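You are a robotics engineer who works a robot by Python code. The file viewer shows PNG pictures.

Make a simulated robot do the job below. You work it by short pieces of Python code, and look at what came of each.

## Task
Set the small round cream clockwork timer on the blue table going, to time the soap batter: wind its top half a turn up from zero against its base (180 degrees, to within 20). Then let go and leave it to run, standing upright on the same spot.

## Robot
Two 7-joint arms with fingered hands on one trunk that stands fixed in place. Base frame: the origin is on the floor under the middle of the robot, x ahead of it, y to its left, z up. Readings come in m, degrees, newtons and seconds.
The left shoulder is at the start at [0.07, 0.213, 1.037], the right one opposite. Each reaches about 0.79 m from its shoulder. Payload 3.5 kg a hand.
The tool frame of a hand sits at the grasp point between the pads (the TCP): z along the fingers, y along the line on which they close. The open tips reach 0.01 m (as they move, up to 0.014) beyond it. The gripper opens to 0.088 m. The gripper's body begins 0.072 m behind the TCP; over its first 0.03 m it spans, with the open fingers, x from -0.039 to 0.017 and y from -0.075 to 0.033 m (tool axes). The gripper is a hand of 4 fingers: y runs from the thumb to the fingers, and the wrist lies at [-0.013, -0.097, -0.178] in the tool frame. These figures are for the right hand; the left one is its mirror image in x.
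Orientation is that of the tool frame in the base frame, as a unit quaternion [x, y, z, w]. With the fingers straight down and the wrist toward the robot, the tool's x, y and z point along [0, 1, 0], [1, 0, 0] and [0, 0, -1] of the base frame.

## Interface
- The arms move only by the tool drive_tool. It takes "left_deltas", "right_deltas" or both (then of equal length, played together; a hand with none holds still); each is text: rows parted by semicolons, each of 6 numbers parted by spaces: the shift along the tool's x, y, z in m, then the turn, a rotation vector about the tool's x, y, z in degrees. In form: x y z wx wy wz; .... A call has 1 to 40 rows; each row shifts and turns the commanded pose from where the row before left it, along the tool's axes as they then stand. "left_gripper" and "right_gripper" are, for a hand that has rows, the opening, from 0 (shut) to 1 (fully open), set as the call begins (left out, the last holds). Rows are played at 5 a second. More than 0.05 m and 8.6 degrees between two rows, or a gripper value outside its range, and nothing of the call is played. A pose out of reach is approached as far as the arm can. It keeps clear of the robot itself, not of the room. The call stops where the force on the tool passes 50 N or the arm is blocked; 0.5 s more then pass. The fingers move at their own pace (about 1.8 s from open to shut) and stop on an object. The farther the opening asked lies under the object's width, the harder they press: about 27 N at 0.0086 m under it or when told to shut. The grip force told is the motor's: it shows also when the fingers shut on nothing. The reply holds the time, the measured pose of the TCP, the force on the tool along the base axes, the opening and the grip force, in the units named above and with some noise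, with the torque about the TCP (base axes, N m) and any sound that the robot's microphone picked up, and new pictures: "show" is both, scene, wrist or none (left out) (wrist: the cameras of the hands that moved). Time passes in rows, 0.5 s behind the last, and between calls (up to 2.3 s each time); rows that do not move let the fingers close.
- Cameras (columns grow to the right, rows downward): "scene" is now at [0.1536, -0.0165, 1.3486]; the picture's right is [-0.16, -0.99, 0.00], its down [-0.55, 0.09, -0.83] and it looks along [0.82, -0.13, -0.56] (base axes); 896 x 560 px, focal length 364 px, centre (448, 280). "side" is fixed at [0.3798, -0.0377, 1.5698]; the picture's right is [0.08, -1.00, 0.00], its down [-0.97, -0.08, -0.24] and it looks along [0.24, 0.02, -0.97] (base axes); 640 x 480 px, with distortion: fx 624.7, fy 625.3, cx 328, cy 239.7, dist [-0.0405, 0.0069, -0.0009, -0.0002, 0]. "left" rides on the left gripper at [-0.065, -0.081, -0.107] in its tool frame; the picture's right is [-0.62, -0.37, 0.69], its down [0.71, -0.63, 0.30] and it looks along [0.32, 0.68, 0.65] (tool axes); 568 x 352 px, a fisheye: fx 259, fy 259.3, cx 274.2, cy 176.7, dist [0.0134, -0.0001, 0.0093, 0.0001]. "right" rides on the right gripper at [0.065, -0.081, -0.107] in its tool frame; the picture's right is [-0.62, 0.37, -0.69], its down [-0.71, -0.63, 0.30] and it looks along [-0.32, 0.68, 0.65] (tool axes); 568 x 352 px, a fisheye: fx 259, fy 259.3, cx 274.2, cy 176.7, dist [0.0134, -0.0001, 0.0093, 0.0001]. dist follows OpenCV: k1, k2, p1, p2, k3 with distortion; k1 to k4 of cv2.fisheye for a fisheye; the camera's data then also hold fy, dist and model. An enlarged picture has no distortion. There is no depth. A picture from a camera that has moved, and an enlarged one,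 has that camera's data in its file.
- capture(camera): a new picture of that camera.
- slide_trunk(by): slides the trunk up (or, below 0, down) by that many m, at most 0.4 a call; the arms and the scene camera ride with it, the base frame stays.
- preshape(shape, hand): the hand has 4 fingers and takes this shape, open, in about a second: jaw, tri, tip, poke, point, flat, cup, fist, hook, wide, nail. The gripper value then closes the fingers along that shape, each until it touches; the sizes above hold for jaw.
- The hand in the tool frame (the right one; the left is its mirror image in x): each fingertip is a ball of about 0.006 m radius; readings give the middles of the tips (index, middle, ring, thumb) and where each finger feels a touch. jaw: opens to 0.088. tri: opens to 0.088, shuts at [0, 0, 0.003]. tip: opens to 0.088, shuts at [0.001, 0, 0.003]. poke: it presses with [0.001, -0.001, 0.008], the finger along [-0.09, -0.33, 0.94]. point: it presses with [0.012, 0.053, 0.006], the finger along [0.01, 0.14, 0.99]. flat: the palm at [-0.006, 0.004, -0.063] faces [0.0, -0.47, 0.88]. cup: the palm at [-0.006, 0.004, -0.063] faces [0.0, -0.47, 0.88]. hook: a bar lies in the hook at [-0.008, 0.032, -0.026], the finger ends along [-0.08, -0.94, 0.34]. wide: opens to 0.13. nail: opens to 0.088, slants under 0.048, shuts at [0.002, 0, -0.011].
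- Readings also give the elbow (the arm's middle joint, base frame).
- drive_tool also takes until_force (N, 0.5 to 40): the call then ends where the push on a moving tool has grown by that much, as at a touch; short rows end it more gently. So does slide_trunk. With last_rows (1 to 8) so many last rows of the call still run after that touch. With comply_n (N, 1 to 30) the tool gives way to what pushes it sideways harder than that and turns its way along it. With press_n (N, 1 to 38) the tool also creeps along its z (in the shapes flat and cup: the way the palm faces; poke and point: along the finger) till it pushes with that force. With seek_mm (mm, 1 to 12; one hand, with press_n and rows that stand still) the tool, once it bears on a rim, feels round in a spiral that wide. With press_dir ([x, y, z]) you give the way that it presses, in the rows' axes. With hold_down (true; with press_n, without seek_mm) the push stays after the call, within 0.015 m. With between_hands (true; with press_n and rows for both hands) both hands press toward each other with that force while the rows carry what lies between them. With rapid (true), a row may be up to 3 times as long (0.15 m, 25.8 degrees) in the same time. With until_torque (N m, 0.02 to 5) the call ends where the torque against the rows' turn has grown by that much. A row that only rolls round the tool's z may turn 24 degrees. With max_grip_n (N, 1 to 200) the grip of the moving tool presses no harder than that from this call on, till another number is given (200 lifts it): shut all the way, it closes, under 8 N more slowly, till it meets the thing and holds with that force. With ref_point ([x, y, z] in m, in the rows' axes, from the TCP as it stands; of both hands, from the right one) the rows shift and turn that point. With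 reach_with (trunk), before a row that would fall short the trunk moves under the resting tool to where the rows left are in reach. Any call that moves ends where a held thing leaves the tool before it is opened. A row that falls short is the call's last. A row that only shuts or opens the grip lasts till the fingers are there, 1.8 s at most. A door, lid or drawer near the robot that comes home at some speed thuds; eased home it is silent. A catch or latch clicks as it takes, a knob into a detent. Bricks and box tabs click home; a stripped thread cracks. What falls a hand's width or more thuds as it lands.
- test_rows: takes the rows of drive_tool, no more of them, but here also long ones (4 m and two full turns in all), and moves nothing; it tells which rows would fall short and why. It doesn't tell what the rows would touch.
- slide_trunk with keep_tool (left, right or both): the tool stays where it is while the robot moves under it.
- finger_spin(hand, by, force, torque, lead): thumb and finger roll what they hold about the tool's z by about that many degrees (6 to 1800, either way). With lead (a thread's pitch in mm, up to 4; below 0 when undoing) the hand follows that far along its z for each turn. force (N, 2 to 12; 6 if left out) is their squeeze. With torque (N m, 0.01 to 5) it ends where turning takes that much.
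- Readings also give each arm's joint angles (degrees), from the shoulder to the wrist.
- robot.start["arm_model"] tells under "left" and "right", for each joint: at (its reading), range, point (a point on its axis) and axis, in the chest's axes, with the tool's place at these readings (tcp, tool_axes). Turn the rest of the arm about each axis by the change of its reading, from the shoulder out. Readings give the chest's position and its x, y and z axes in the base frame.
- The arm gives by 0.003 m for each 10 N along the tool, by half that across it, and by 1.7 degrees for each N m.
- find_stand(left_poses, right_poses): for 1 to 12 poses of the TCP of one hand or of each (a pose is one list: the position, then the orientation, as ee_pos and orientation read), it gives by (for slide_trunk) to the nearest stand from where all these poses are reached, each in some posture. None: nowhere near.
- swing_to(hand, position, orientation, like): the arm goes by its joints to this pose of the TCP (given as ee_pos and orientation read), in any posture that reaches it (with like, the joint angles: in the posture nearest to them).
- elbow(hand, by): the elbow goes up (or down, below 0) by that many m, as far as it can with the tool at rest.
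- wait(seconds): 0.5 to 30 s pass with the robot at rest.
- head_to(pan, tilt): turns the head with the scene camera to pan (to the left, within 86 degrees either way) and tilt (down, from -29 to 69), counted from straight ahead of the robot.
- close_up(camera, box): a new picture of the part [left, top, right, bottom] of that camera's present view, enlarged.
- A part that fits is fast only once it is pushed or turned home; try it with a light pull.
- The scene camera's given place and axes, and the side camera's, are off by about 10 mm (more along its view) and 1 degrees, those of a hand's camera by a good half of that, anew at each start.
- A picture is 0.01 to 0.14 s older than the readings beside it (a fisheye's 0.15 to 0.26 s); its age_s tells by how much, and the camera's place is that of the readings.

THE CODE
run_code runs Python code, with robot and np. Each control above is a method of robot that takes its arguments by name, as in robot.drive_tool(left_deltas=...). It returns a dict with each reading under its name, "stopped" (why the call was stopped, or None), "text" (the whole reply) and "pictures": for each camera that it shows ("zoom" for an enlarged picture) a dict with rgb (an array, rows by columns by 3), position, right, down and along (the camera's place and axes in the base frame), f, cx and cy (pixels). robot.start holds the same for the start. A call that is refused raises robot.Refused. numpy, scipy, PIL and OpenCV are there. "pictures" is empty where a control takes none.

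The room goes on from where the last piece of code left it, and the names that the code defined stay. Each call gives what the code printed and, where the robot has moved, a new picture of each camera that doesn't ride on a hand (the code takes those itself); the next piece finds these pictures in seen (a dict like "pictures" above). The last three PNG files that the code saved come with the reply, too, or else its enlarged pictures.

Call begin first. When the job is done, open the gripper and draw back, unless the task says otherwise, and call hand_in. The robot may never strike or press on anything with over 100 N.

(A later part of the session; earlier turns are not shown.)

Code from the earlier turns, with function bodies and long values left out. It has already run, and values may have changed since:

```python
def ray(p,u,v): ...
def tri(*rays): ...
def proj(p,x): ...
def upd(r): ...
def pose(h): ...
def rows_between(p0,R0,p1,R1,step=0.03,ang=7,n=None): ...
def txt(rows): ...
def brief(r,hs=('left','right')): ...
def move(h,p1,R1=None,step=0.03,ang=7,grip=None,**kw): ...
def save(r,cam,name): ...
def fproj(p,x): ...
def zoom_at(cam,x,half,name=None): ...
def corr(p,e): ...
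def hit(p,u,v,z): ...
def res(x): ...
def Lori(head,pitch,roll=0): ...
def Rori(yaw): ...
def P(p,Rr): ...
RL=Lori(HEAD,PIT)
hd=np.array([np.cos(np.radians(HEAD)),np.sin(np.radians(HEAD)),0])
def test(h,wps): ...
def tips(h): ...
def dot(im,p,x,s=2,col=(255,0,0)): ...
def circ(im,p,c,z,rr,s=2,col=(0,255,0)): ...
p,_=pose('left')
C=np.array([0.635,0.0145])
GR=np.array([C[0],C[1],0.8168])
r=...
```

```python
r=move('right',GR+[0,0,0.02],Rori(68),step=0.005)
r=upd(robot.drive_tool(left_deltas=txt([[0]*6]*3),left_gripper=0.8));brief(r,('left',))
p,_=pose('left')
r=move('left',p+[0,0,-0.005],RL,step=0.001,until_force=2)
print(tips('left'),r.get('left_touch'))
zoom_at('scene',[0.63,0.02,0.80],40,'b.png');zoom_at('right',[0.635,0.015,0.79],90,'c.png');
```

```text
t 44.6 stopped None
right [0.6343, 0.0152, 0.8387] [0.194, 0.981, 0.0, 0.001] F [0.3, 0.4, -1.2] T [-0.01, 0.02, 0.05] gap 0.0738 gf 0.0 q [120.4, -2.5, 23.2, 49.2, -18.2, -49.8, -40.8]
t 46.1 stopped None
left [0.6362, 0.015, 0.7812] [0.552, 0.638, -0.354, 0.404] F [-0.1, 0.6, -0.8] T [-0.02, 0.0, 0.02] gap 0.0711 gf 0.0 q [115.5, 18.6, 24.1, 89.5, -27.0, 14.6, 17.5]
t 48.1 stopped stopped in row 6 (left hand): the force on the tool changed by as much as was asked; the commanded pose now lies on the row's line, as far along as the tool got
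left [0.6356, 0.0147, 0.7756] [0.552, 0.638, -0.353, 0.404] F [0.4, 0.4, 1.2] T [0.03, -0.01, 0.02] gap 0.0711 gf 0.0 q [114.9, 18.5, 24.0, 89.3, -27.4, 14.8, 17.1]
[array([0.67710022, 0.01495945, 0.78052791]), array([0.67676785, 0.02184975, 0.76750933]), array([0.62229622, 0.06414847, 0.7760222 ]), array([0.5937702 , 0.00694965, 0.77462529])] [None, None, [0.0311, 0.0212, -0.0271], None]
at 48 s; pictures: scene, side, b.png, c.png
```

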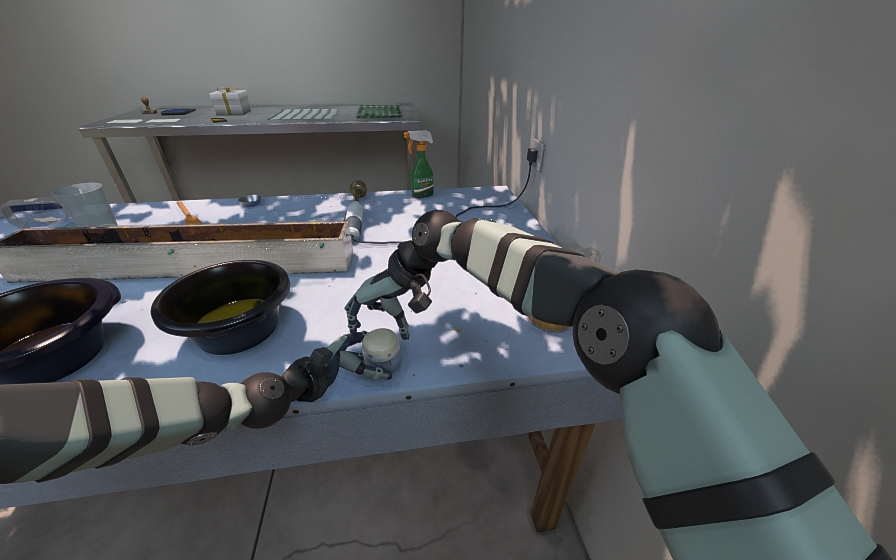

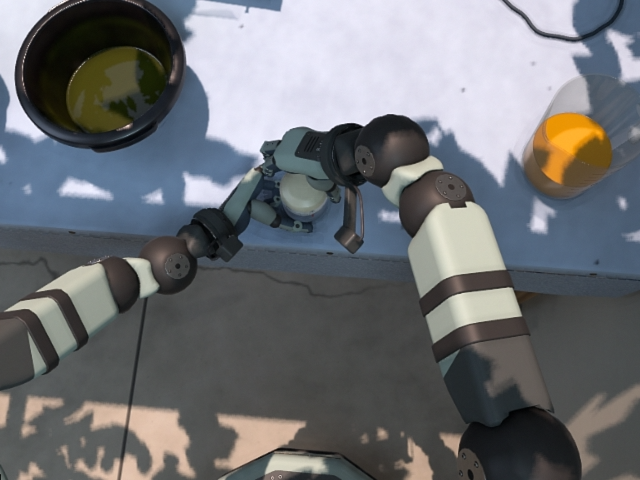

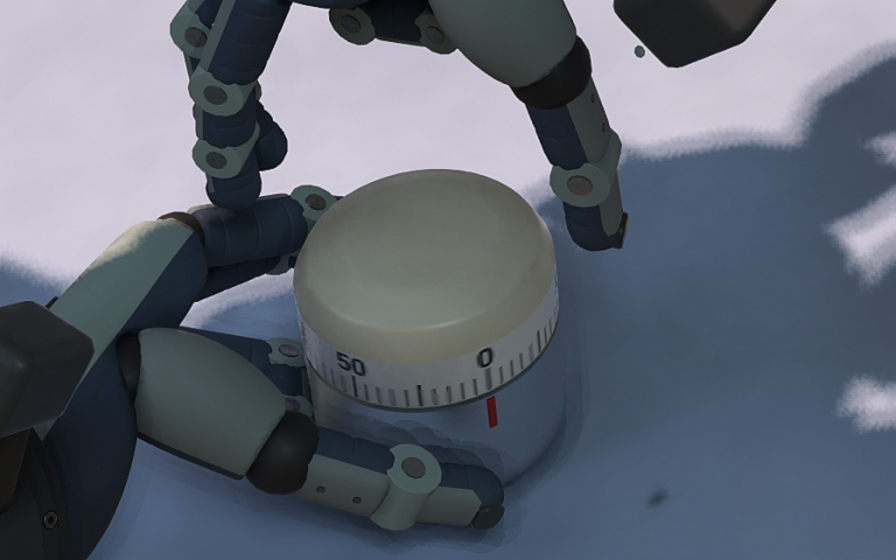

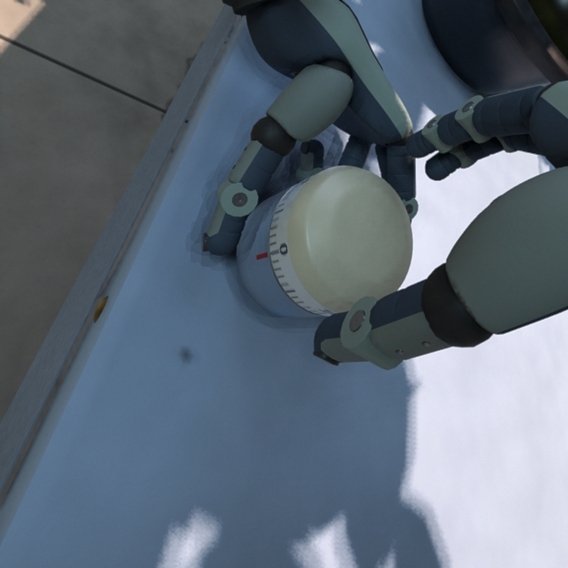

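```python
d=pose('left')[1].inv().apply([0,0,0.001])
r=upd(robot.drive_tool(left_deltas=txt([list(d)+[0,0,0]]+[[0]*6])));brief(r,('left',))
r=upd(robot.drive_tool(left_deltas=txt([[0]*6]*5),left_gripper=0.4,max_grip_n=7))
r=upd(robot.drive_tool(left_deltas=txt([[0]*6]*3),left_gripper=0.4,max_grip_n=20));brief(r,('left',));print(r['left_touch'],r['left_fingertips'])
r=upd(robot.drive_tool(right_deltas=txt([[0]*6]*2),right_gripper=0.82))
p,_=pose('right')
r=move('right',[C[0]-0.001,C[1],0.8172],Rori(68),step=0.003,until_force=3)
print(tips('right'))
if not r['stopped']:
    r=upd(robot.drive_tool(right_deltas=txt([[0]*6]*5),right_gripper=0.4,max_grip_n=7));print(r['text'])
zoom_at('scene',[0.63,0.02,0.81],40,'b.png');zoom_at('left',[0.635,0.015,0.81],90,'c.png');
```

```text
t 48.8 stopped None
left [0.636, 0.0143, 0.7759] [0.552, 0.638, -0.353, 0.405] F [-0.2, 0.1, 0.0] T [0.05, -0.02, 0.01] gap 0.0711 gf 0.0 q [114.9, 18.5, 24.1, 89.2, -27.3, 14.7, 17.2]
t 51.4 stopped None
left [0.6355, 0.0151, 0.7755] [0.552, 0.638, -0.353, 0.406] F [0.0, 0.1, 0.2] T [0.01, -0.05, 0.01] gap 0.054 gf 19.2 q [114.9, 18.5, 24.1, 89.2, -27.4, 14.8, 17.2]
[[-0.0073, 0.0302, 0.0026], [0.0079, 0.0309, 0.0029], None, [0.0003, -0.0315, 0.0011]] [[-0.0078, 0.0322, 0.0043], [0.007, 0.0337, 0.0036], [0.0206, -0.0037, -0.0544], [0.0, -0.0333, 0.0028]]
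t 53.9 stopped None
right [0.6342, 0.0131, 0.8161] [0.189, 0.982, 0.0, 0.001] F [-0.6, -0.4, 0.4] T [0.03, -0.05, -0.01] gap 0.0717 gf 0.0 q [118.9, -2.5, 22.2, 50.5, -18.8, -47.4, -42.0]
[array([0.64342507, 0.05475251, 0.81330237]), array([0.65629611, 0.04950004, 0.81272963]), array([ 6.51101604e-01, -1.36968499e-04,  8.63238291e-01]), array([ 0.61826487, -0.02651381,  0.81248367])]
clock: 55.9
left_ee_pos: [0.6354, 0.0149, 0.7757]
left_orientation: [0.552, 0.638, -0.353, 0.406]
left_force: [-0.2, -1.5, 0.9]
left_mean force: [-0.32, -1.38, 0.63]
left_torque: [0.02, -0.07, 0.0]
left_finger_gap: 0.0537
left_finger_force: 19.7
left_shape: tri
left_fingertips: [[-0.0078, 0.0322, 0.0043], [0.007, 0.0337, 0.0036], [0.0206, -0.0037, -0.0544], [0.0, -0.0333, 0.0028]]
left_touch: [[-0.0072, 0.0296, 0.0032], [0.0075, 0.031, 0.0023], -, [-0.0001, -0.0311, 0.0005]]
left_joint angles: [114.9, 18.4, 24.1, 89.2, -27.4, 14.8, 17.2]
left_elbow: [0.3375, 0.2933, 1.037]
right_ee_pos: [0.6359, 0.0148, 0.8156]
right_orientation: [0.189, 0.982, -0.001, 0.001]
right_force: [1.1, 2.6, 2.5]
right_mean force: [0.37, 1.61, 1.04]
right_torque: [-0.03, 0.05, 0.02]
right_finger_gap: 0.0567
right_finger_force: 7.5
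right_shape: tri
right_fingertips: [[0.0068, 0.0345, 0.0028], [-0.0085, 0.0345, 0.0029], [-0.0208, -0.006, -0.0531], [0.0007, -0.0346, 0.004]]
right_touch: [[0.0061, 0.0308, 0.0035], [-0.0068, 0.0315, 0.0036], -, [0.0003, -0.0299, 0.0036]]
right_joint angles: [118.7, -2.6, 22.3, 50.1, -18.7, -47.6, -42.0]
right_elbow: [0.3428, -0.1896, 1.0574]
right joints allow a turn about the tool's z of: [60.0, -20.0]
trunk travel left (down, up): [-0.502, 0.338]
chest position: [0.004, 0.0022, 0.9394]
chest axes: [[1.0, 0.0, -0.0039], [0.0, 1.0, -0.0006], [0.0039, 0.0006, 1.0]]
head pan, tilt: [-9.1, 33.9]
at 56 s; pictures: scene, side, b.png, c.png
```

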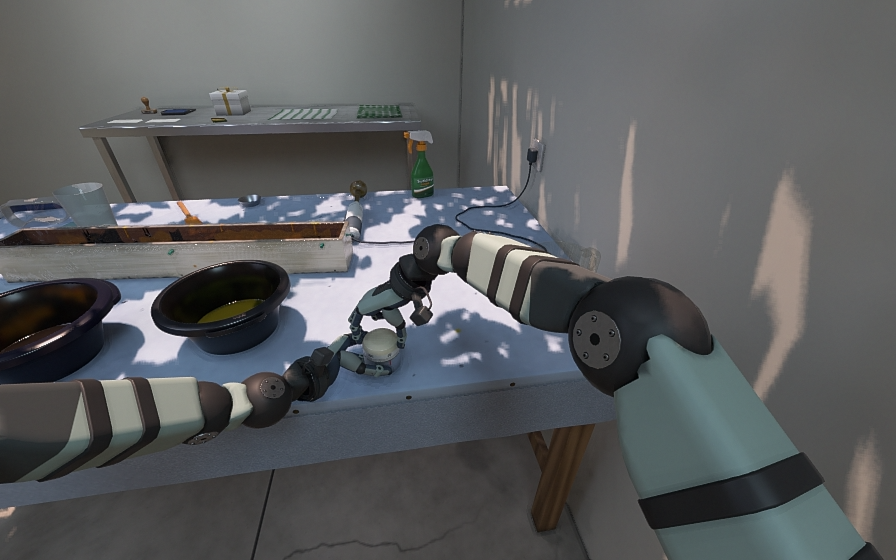

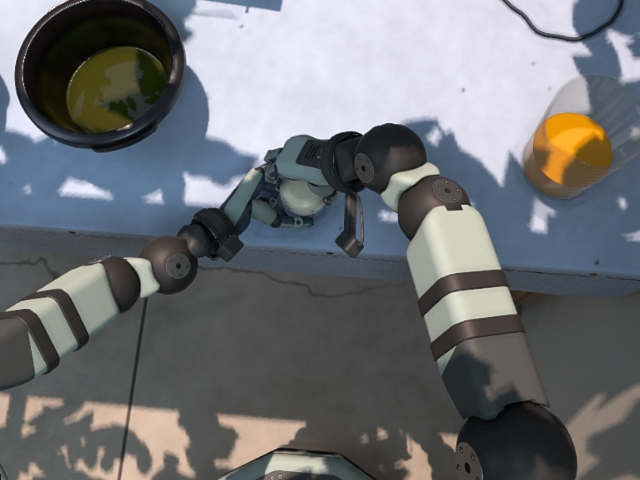

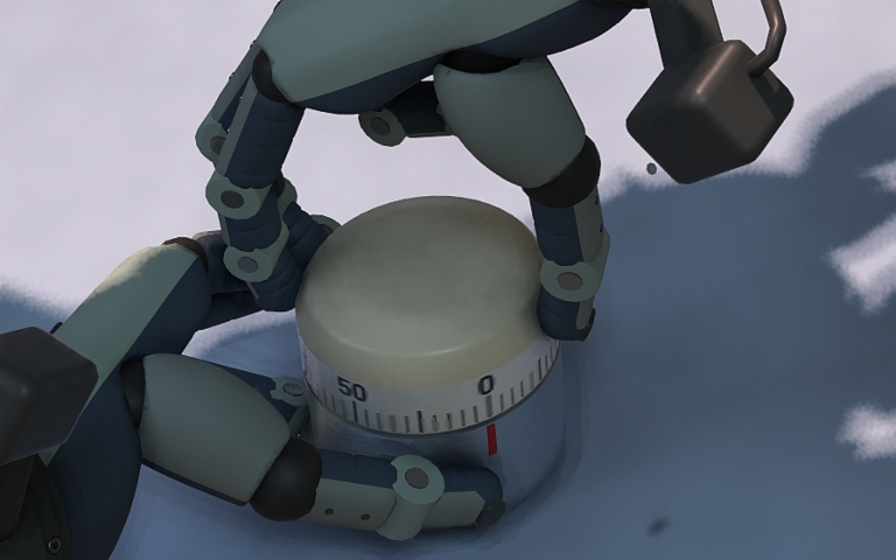

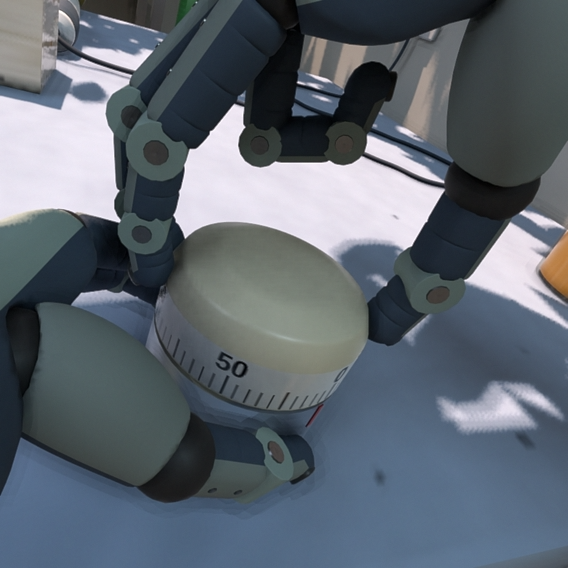

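```python
def yaw_of(h='right'):
    y=pose(h)[1].apply([0,1,0]);return np.degrees(np.arctan2(y[1],y[0]))
r=upd(robot.drive_tool(right_deltas=txt([[0]*6]*2),right_gripper=0.4,max_grip_n=15));brief(r)
r=upd(robot.drive_tool(right_deltas=txt([[0,0,0,0,0,2]]*8),until_torque=0.5));print(r['text']);print(yaw_of())
zoom_at('scene',[0.63,0.02,0.81],40,'b.png');zoom_at('left',[0.635,0.015,0.81],90,'c.png');
```

```text
t 56.5 stopped None
left [0.6353, 0.0149, 0.7758] [0.552, 0.638, -0.353, 0.406] F [-0.9, -2.2, 1.4] T [0.05, -0.09, 0.01] gap 0.0537 gf 20.0 q [114.9, 18.4, 24.1, 89.2, -27.4, 14.8, 17.2]
right [0.6332, 0.0149, 0.8166] [0.19, 0.982, -0.002, 0.001] F [0.8, 2.9, 2.1] T [-0.01, 0.02, 0.03] gap 0.0552 gf 14.8 q [118.7, -2.6, 22.3, 50.1, -18.7, -47.7, -41.9]
clock: 58.4
left_ee_pos: [0.6352, 0.0149, 0.7757]
left_orientation: [0.552, 0.638, -0.353, 0.406]
left_force: [-0.2, -2.7, 1.0]
left_torque: [0.02, -0.1, 0.0]
left_finger_gap: 0.0537
left_finger_force: 20.0
left_shape: tri
left_fingertips: [[-0.0078, 0.0322, 0.0043], [0.007, 0.0337, 0.0036], [0.0206, -0.0037, -0.0544], [0.0, -0.0333, 0.0028]]
left_touch: [[-0.007, 0.0295, 0.0032], [0.007, 0.0306, 0.0033], -, [-0.0004, -0.0315, 0.001]]
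left_joint angles: [114.8, 18.4, 24.1, 89.2, -27.4, 14.8, 17.2]
left_elbow: [0.3382, 0.2944, 1.032]
right_ee_pos: [0.633, 0.0149, 0.8169]
right_orientation: [0.324, 0.946, 0.0, -0.001]
right_force: [1.1, 3.1, 2.3]
right_torque: [0.01, 0.02, 0.02]
right_finger_gap: 0.0531
right_finger_force: 15.1
right_shape: tri
right_fingertips: [[0.0082, 0.0334, 0.0031], [-0.0077, 0.0333, 0.0036], [-0.0212, -0.0029, -0.0548], [-0.0003, -0.0325, 0.0031]]
right_touch: [[0.0072, 0.0319, 0.0034], [-0.0071, 0.0316, 0.004], -, [0.0006, -0.029, 0.0048]]
right_joint angles: [125.7, -4.1, 21.0, 62.0, -10.1, -35.1, -32.2]
right_elbow: [0.3233, -0.1795, 1.0914]
right joints allow a turn about the tool's z of: [50.0, -30.0]
trunk travel left (down, up): [-0.502, 0.338]
chest position: [0.0038, 0.0023, 0.9393]
chest axes: [[1.0, 0.0, -0.0037], [0.0, 1.0, -0.0007], [0.0037, 0.0007, 1.0]]
head pan, tilt: [-9.1, 33.9]
52.18791313589819
at 58 s; pictures: scene, side, b.png, c.png
```

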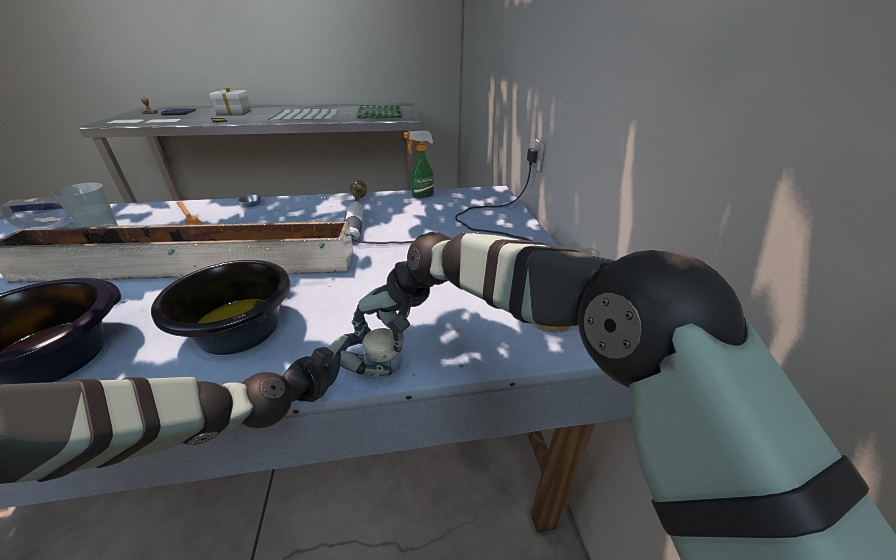

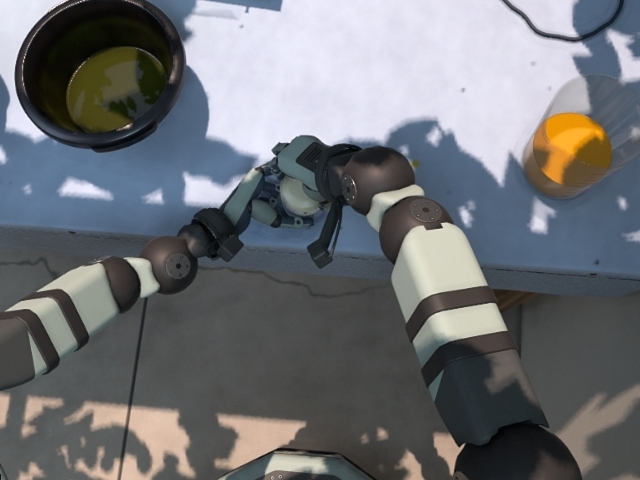

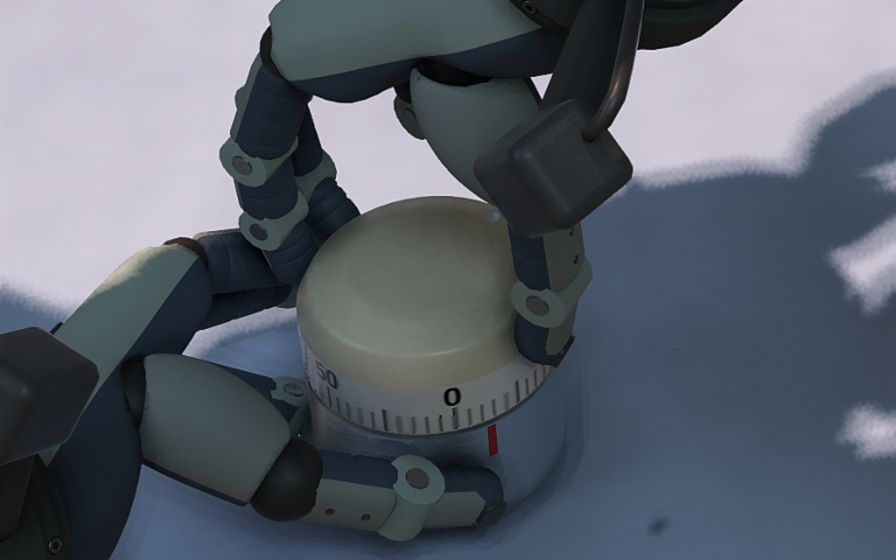

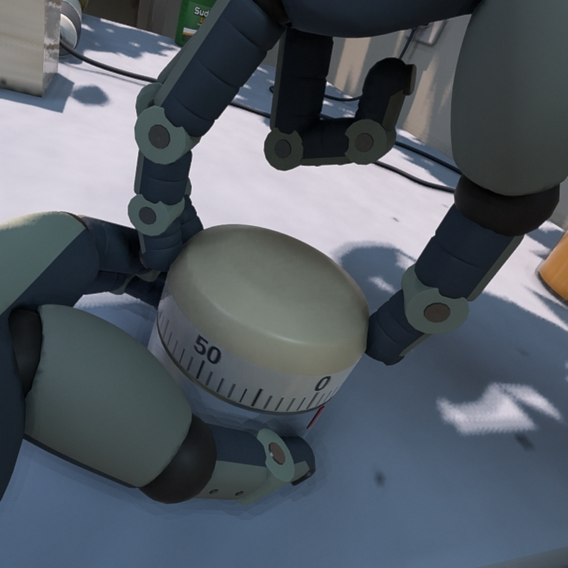

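```python
r=upd(robot.drive_tool(right_deltas=txt([[0,0,0,0,0,2.5]]*8),until_torque=0.5));brief(r);print(yaw_of())
zoom_at('scene',[0.63,0.02,0.84],60,'a.png')
def release_back(ang):
    r=upd(robot.drive_tool(right_deltas=txt([[0]*6]*3),right_gripper=0.82));brief(r,('right',))
    n=6
    r=upd(robot.drive_tool(right_deltas=txt([[0,0,-0.005,0,0,0]]*2+[[0,0,0,0,0,-ang/n]]*n+[[0]*6])));brief(r,('right',));print(yaw_of())
    return r
r=release_back(36);print(r['text'])
zoom_at('scene',[0.63,0.02,0.81],40,'b.png');zoom_at('left',[0.635,0.015,0.81],90,'c.png');
```

```text
t 60.5 stopped None
left [0.6349, 0.0144, 0.7772] [0.552, 0.637, -0.354, 0.406] F [-0.5, -2.3, 0.8] T [0.04, -0.04, -0.01] gap 0.0534 gf 19.7 q [114.8, 18.4, 24.2, 89.1, -27.4, 14.7, 17.2]
right [0.6328, 0.0153, 0.8166] [0.483, 0.876, 0.0, 0.001] F [0.3, 2.9, 1.6] T [-0.04, 0.03, 0.08] gap 0.0556 gf 7.1 q [131.0, -8.0, 21.9, 70.0, 2.5, -25.2, -17.3]
32.25801261801324
t 62.0 stopped None
right [0.6329, 0.0139, 0.8157] [0.482, 0.876, 0.0, 0.001] F [0.4, -0.3, 0.4] T [0.0, 0.01, -0.01] gap 0.0726 gf 0.0 q [131.1, -7.9, 21.9, 70.2, 2.4, -25.0, -17.4]
t 64.8 stopped None
right [0.6338, 0.0152, 0.8258] [0.192, 0.981, -0.002, 0.001] F [0.5, -0.4, -0.3] T [0.03, 0.01, 0.0] gap 0.0726 gf 0.1 q [119.5, -2.9, 22.1, 49.5, -19.1, -48.6, -40.8]
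67.85198040839232
clock: 64.8
left_ee_pos: [0.6353, 0.0155, 0.7768]
left_orientation: [0.551, 0.638, -0.354, 0.405]
left_force: [0.1, -0.7, 1.5]
left_torque: [-0.02, -0.02, 0.0]
left_finger_gap: 0.053
left_finger_force: 20.1
left_shape: tri
left_fingertips: [[-0.0056, 0.0323, 0.0034], [0.0075, 0.0337, 0.004], [0.0206, -0.0037, -0.0544], [0.0, -0.0333, 0.0028]]
left_touch: [[-0.0059, 0.0298, 0.0034], [0.0067, 0.0304, 0.0034], -, [-0.0008, -0.0317, 0.0]]
left_joint angles: [114.9, 18.5, 24.1, 89.2, -27.4, 14.7, 17.2]
left_elbow: [0.3381, 0.2943, 1.039]
right_ee_pos: [0.6338, 0.0152, 0.8258]
right_orientation: [0.192, 0.981, -0.002, 0.001]
right_force: [0.5, -0.4, -0.3]
right_torque: [0.03, 0.01, 0.0]
right_finger_gap: 0.0726
right_finger_force: 0.1
right_shape: tri
right_fingertips: [[0.0063, 0.0428, 0.0026], [-0.0066, 0.042, 0.0031], [-0.0211, -0.0052, -0.0474], [-0.0008, -0.0433, 0.0029]]
right_joint angles: [119.5, -2.9, 22.1, 49.5, -19.1, -48.6, -40.8]
right_elbow: [0.3386, -0.1866, 1.0611]
right joints allow a turn about the tool's z of: [60.0, -10.0]
trunk travel left (down, up): [-0.502, 0.338]
chest position: [0.0042, 0.0021, 0.9393]
chest axes: [[1.0, 0.0, -0.0041], [0.0, 1.0, -0.0005], [0.0041, 0.0005, 1.0]]
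head pan, tilt: [-9.1, 33.9]
at 65 s; pictures: scene, side, a.png, b.png, c.png
```

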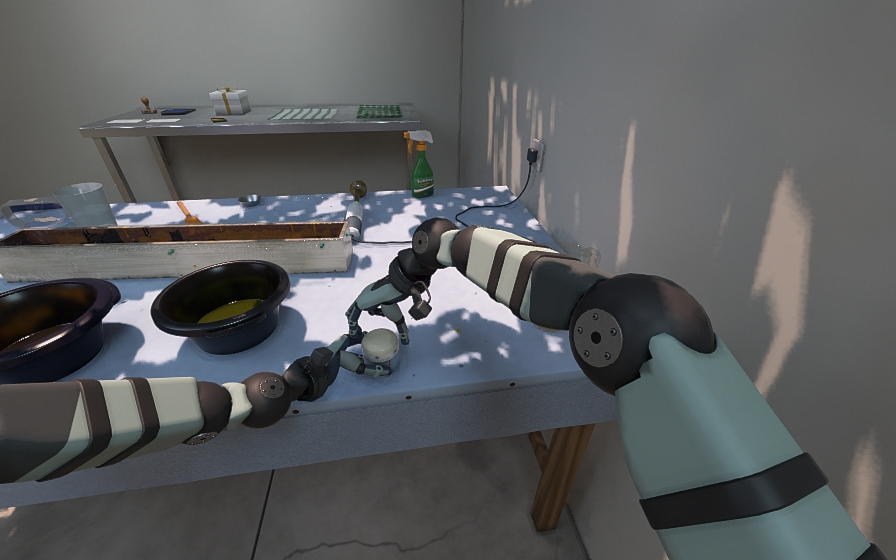

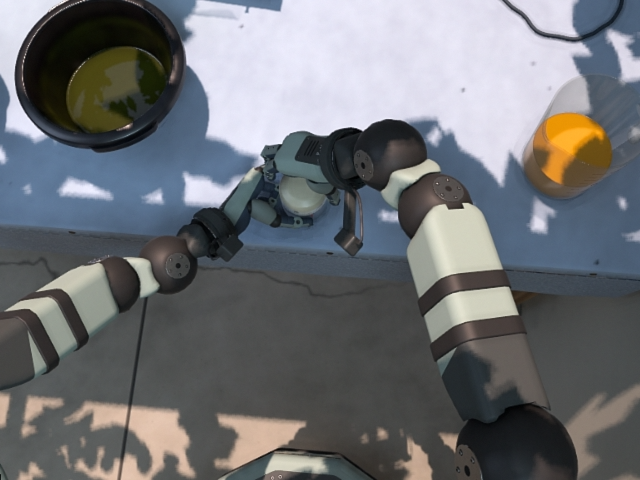

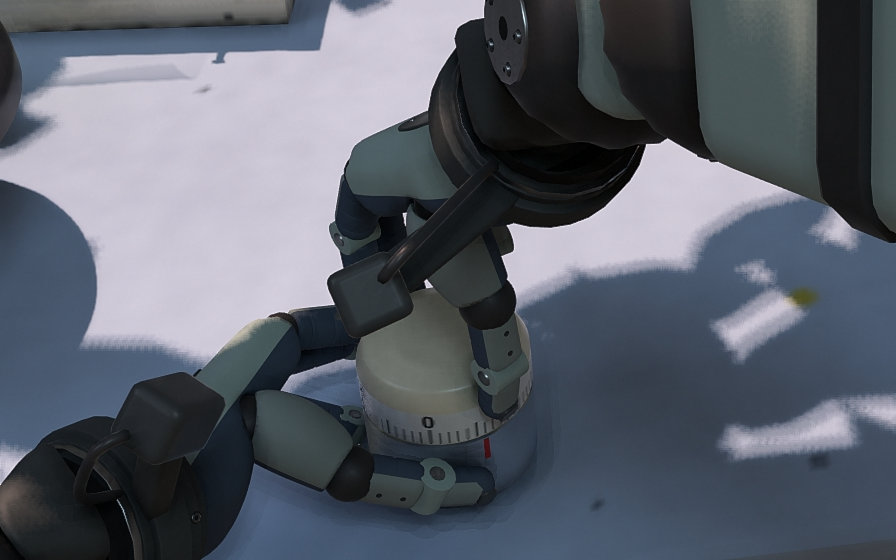

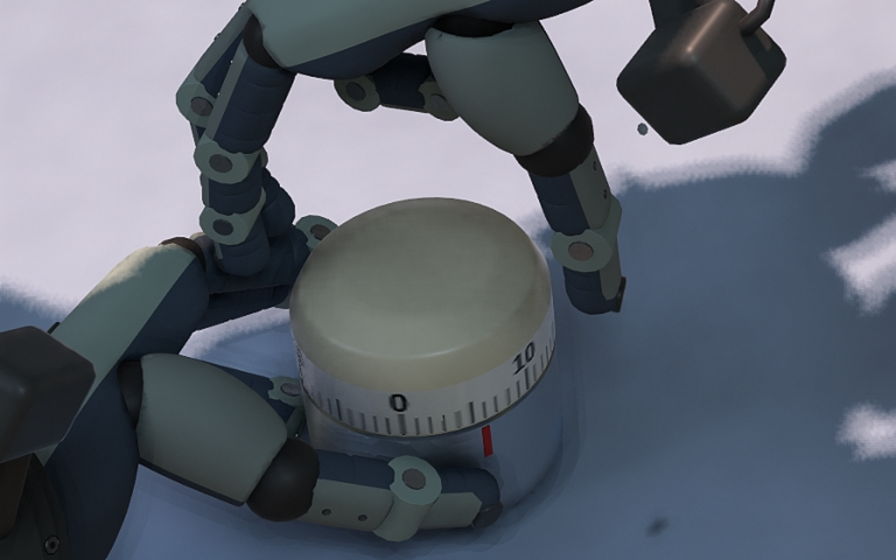

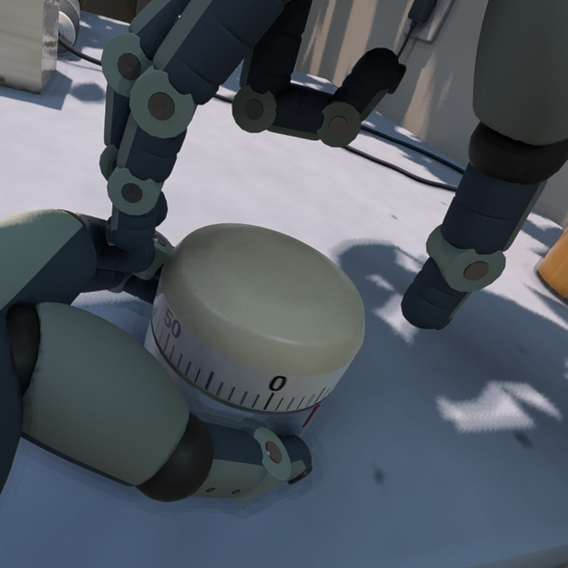

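```python
def stroke(ang=36):
    r=upd(robot.drive_tool(right_deltas=txt([[0,0,0.0025,0,0,0]]*4),until_force=4));brief(r,('right',))
    if r['stopped']: return False
    r=upd(robot.drive_tool(right_deltas=txt([[0]*6]*4),right_gripper=0.4,max_grip_n=7))
    r=upd(robot.drive_tool(right_deltas=txt([[0]*6]*2),right_gripper=0.4,max_grip_n=14));brief(r,('right',));print(r.get('right_touch'))
    n=int(np.ceil(ang/3))
    r=upd(robot.drive_tool(right_deltas=txt([[0,0,0,0,0,ang/n]]*n),until_torque=0.5));brief(r);print(yaw_of(),r.get('right_touch'))
    for l in r['text'].split('\n'):
        if 'sound' in l or 'hear' in l: print(l)
    return not r['stopped']
if stroke():
    release_back(36);zoom_at('scene',[0.63,0.02,0.81],40,'a.png')
    if stroke():
        release_back(36)
zoom_at('scene',[0.63,0.02,0.81],40,'b.png');zoom_at('left',[0.635,0.015,0.81],90,'c.png');
```

```text
t 66.4 stopped None
right [0.6342, 0.0151, 0.8172] [0.192, 0.981, -0.001, 0.001] F [-0.1, 0.3, 1.0] T [0.05, -0.03, 0.02] gap 0.0724 gf 0.0 q [119.0, -2.8, 21.6, 50.6, -19.4, -47.1, -41.2]
t 68.7 stopped None
right [0.6345, 0.0152, 0.8172] [0.192, 0.981, -0.002, 0.001] F [1.2, 2.7, 1.3] T [-0.04, 0.03, -0.01] gap 0.0541 gf 13.7 q [118.9, -2.9, 21.7, 50.3, -19.3, -47.3, -41.2]
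[[0.0073, 0.0303, 0.0026], [-0.0057, 0.0307, 0.003], None, [-0.0001, -0.0306, 0.0046]]
t 71.5 stopped None
left [0.6349, 0.015, 0.7768] [0.552, 0.637, -0.352, 0.406] F [-0.8, -1.8, 0.9] T [0.06, -0.08, -0.03] gap 0.0532 gf 20.0 q [114.8, 18.4, 24.1, 89.2, -27.4, 14.8, 17.1]
right [0.6343, 0.0149, 0.8175] [0.483, 0.875, 0.002, 0.0] F [0.7, 1.1, 1.5] T [-0.08, 0.11, 0.04] gap 0.0536 gf 14.0 q [131.2, -8.2, 21.4, 70.2, 1.7, -24.9, -16.8]
32.20241065943223 [[0.0071, 0.0298, 0.0031], [-0.006, 0.0306, 0.0031], None, [-0.0007, -0.0306, 0.0042]]
t 73.3 stopped None
right [0.6337, 0.0141, 0.8153] [0.483, 0.876, 0.0, 0.002] F [0.0, 0.0, -0.8] T [-0.04, 0.0, 0.02] gap 0.0717 gf 0.0 q [131.2, -8.2, 21.3, 70.4, 1.7, -24.8, -16.8]
t 75.3 stopped None
right [0.634, 0.0142, 0.8241] [0.188, 0.982, -0.001, 0.001] F [0.3, -0.8, -0.4] T [-0.01, 0.0, -0.01] gap 0.0717 gf 0.0 q [119.3, -2.8, 21.7, 49.2, -20.2, -48.6, -40.5]
68.3240725836897
t 76.4 stopped None
right [0.6346, 0.0149, 0.8164] [0.189, 0.982, 0.0, 0.002] F [0.0, -0.3, 2.7] T [0.1, -0.01, 0.05] gap 0.0714 gf 0.1 q [118.7, -3.0, 21.4, 49.8, -20.2, -47.4, -40.7]
t 78.8 stopped None
right [0.6345, 0.0152, 0.8164] [0.189, 0.982, -0.002, 0.0] F [0.9, 1.5, 0.1] T [-0.04, 0.04, -0.03] gap 0.0554 gf 13.9 q [118.7, -3.0, 21.3, 50.0, -20.2, -47.4, -40.7]
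[[0.0074, 0.0306, 0.0029], [-0.0078, 0.031, 0.0033], None, [-0.0004, -0.0291, 0.0039]]
t 81.5 stopped None
left [0.6351, 0.0149, 0.777] [0.552, 0.637, -0.353, 0.405] F [0.3, -2.5, 1.2] T [0.06, -0.09, 0.0] gap 0.0521 gf 19.8 q [114.8, 18.4, 24.1, 89.1, -27.4, 14.8, 17.2]
right [0.6331, 0.0153, 0.8161] [0.483, 0.876, -0.002, 0.0] F [0.1, 2.8, 1.5] T [-0.03, 0.07, 0.0] gap 0.0557 gf 13.6 q [131.2, -8.5, 20.7, 70.0, 1.0, -25.3, -16.4]
32.25777051670037 [[0.0065, 0.0308, 0.0024], [-0.0062, 0.0307, 0.0023], None, [0.0013, -0.0301, 0.0031]]
t 83.1 stopped None
right [0.6342, 0.0144, 0.8154] [0.483, 0.875, -0.001, 0.0] F [0.5, -0.5, 0.6] T [0.02, -0.01, -0.01] gap 0.0736 gf 0.1 q [131.3, -8.5, 20.7, 70.3, 1.0, -24.9, -16.4]
t 85.1 stopped None
right [0.635, 0.0126, 0.825] [0.189, 0.982, -0.002, 0.001] F [-0.1, -0.5, 0.6] T [-0.01, 0.01, -0.03] gap 0.0731 gf 0.2 q [119.5, -2.9, 21.2, 49.5, -20.8, -48.4, -39.8]
68.21135742683529
at 85 s; pictures: scene, side, a.png, b.png, c.png
```

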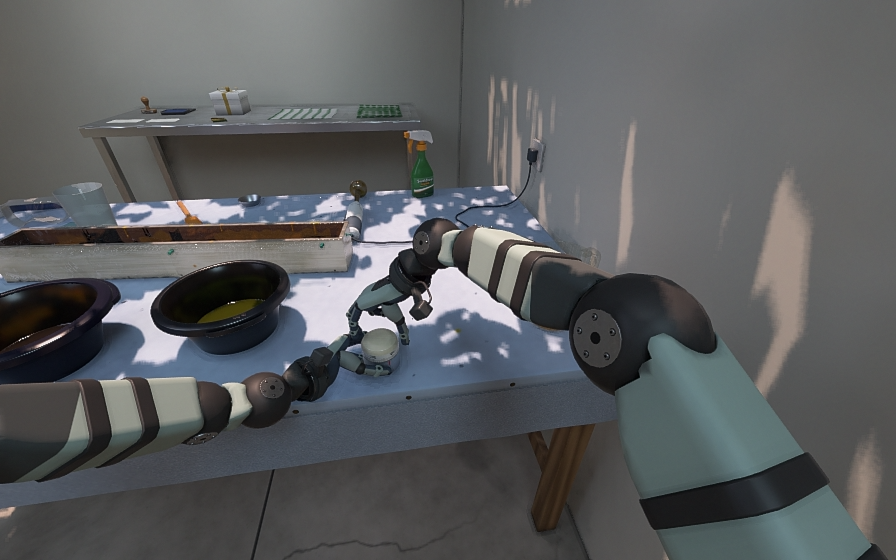

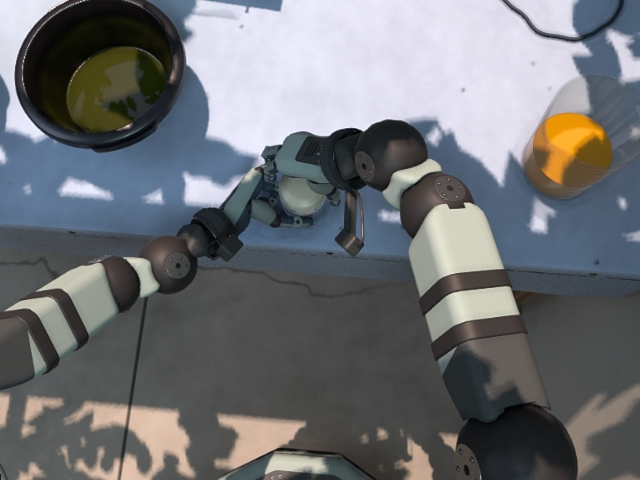

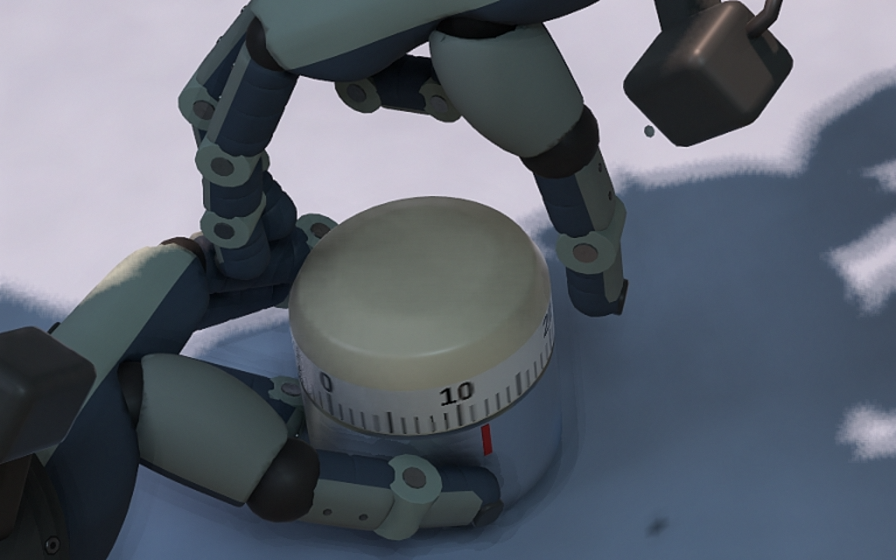

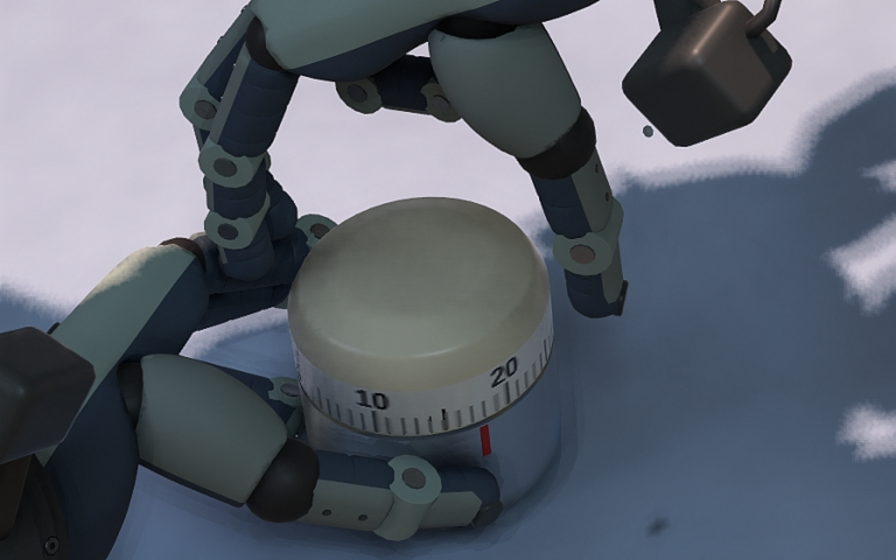

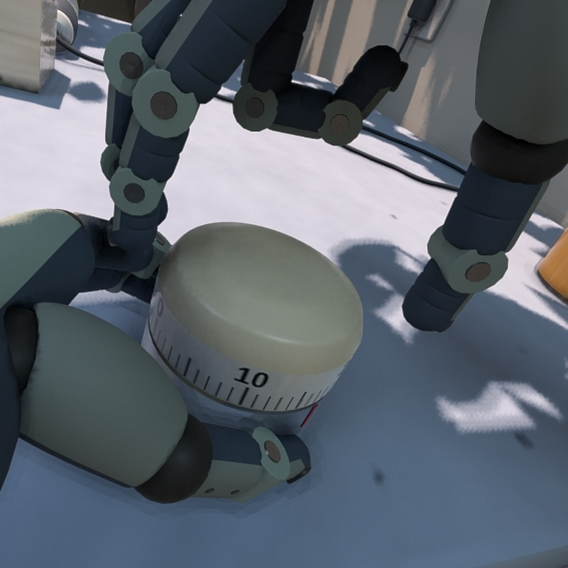

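```python
if stroke(38):
    release_back(38);zoom_at('scene',[0.63,0.02,0.81],40,'a.png')
    if stroke(38):
        r=upd(robot.drive_tool(right_deltas=txt([[0]*6]*3),right_gripper=0.82))
        r=upd(robot.drive_tool(right_deltas=txt([[0,0,-0.005,0,0,0]]*4+[[0,0,-0.004,0,0,-5]]*6)));print(r['text'])
zoom_at('scene',[0.63,0.02,0.80],30,'b.png');zoom_at('right',[0.635,0.015,0.80],70,'c.png');
```

```text
t 86.3 stopped None
right [0.6344, 0.0136, 0.8165] [0.191, 0.982, -0.001, 0.002] F [-0.6, -0.2, 2.0] T [0.04, -0.01, 0.0] gap 0.0729 gf 0.1 q [118.9, -3.0, 20.8, 50.3, -20.9, -46.9, -40.2]
t 88.8 stopped None
right [0.6339, 0.016, 0.8159] [0.191, 0.982, -0.001, 0.001] F [0.6, 2.1, 0.8] T [-0.04, 0.02, 0.02] gap 0.0557 gf 13.5 q [118.8, -3.1, 20.8, 50.1, -20.8, -47.1, -40.1]
[[0.0067, 0.0314, 0.0042], [-0.0075, 0.0304, 0.0046], None, [0.0006, -0.0298, 0.0043]]
t 91.7 stopped None
left [0.6352, 0.0163, 0.7771] [0.552, 0.637, -0.354, 0.406] F [-1.5, -3.2, 0.9] T [0.07, -0.11, -0.01] gap 0.0521 gf 20.5 q [114.8, 18.4, 24.2, 89.2, -27.4, 14.8, 17.2]
right [0.6328, 0.0144, 0.8162] [0.499, 0.867, 0.0, 0.0] F [2.2, 2.6, 0.9] T [0.0, 0.03, 0.03] gap 0.0556 gf 13.8 q [131.8, -9.2, 20.4, 70.7, 1.8, -24.4, -14.0]
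30.15502602360667 [[0.0062, 0.0312, 0.0038], [-0.006, 0.0307, 0.004], None, [0.0017, -0.0303, 0.0042]]
t 93.4 stopped None
right [0.6331, 0.0144, 0.8149] [0.498, 0.867, 0.0, -0.001] F [-0.6, -0.5, -0.3] T [-0.02, -0.02, 0.0] gap 0.0732 gf 0.1 q [131.8, -9.2, 20.4, 70.9, 1.8, -24.4, -14.1]
t 95.6 stopped None
right [0.634, 0.0147, 0.8259] [0.189, 0.982, -0.001, 0.0] F [0.1, -0.4, -0.7] T [-0.03, -0.02, 0.0] gap 0.0732 gf 0.0 q [119.1, -3.0, 21.0, 48.8, -21.5, -48.8, -39.3]
68.21161276025418
t 96.8 stopped None
right [0.6326, 0.0145, 0.8145] [0.189, 0.982, 0.0, 0.001] F [0.5, 0.2, 2.1] T [0.08, -0.04, -0.03] gap 0.0726 gf 0.1 q [118.9, -3.1, 20.4, 50.2, -21.6, -47.0, -39.7]
t 99.2 stopped None
right [0.6327, 0.0149, 0.8138] [0.189, 0.982, -0.001, 0.0] F [0.9, 1.5, 0.4] T [0.0, 0.0, 0.0] gap 0.0563 gf 14.5 q [118.8, -3.2, 20.4, 50.1, -21.6, -47.0, -39.6]
[[0.0068, 0.0307, 0.0025], [-0.0054, 0.0323, 0.0024], None, [0.0001, -0.0298, 0.0031]]
t 102.1 stopped None
left [0.6348, 0.0145, 0.7766] [0.552, 0.637, -0.354, 0.405] F [0.7, -2.7, 0.2] T [0.04, -0.02, -0.07] gap 0.0521 gf 20.6 q [114.9, 18.4, 24.1, 89.1, -27.3, 14.7, 17.3]
right [0.6343, 0.0163, 0.8153] [0.497, 0.867, 0.001, -0.001] F [0.7, 2.3, -0.6] T [0.01, 0.01, 0.05] gap 0.0551 gf 13.8 q [131.3, -8.2, 22.3, 70.7, 3.7, -24.2, -15.9]
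30.35373082376646 [[0.0072, 0.0296, 0.0039], [-0.006, 0.031, 0.0029], None, [0.0007, -0.0301, 0.0034]]
clock: 106.2
left_ee_pos: [0.6351, 0.0165, 0.7776]
left_orientation: [0.551, 0.638, -0.354, 0.405]
left_force: [-0.5, 0.2, 0.3]
left_torque: [-0.02, -0.01, 0.02]
left_finger_gap: 0.0525
left_finger_force: 20.0
left_shape: tri
left_fingertips: [[-0.0072, 0.0322, 0.004], [0.0075, 0.0344, 0.0037], [0.0206, -0.0037, -0.0544], [0.0001, -0.0343, 0.0027]]
left_touch: [[-0.0066, 0.029, 0.0034], [0.0076, 0.0304, 0.0037], -, [0.0002, -0.0311, -0.0005]]
left_joint angles: [114.9, 18.5, 24.1, 89.2, -27.4, 14.8, 17.2]
left_elbow: [0.3387, 0.2967, 1.033]
right_ee_pos: [0.6342, 0.0136, 0.8587]
right_orientation: [0.258, 0.966, -0.001, 0.0]
right_force: [-1.1, 0.0, 0.6]
right_torque: [-0.05, 0.0, -0.02]
right_finger_gap: 0.0729
right_finger_force: 0.1
right_shape: tri
right_fingertips: [[0.0083, 0.0418, 0.0022], [-0.0072, 0.0423, 0.0027], [-0.0207, -0.0058, -0.0467], [-0.0003, -0.0423, 0.0036]]
right_joint angles: [125.5, -2.9, 22.6, 54.0, -14.5, -46.3, -35.4]
right_elbow: [0.326, -0.1859, 1.0886]
right joints allow a turn about the tool's z of: [50.0, -20.0]
trunk travel left (down, up): [-0.502, 0.338]
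chest position: [0.0042, 0.002, 0.9394]
chest axes: [[1.0, 0.0, -0.0041], [0.0, 1.0, -0.0005], [0.0041, 0.0005, 1.0]]
head pan, tilt: [-9.1, 33.9]
at 106 s; pictures: scene, side, a.png, b.png, c.png
```

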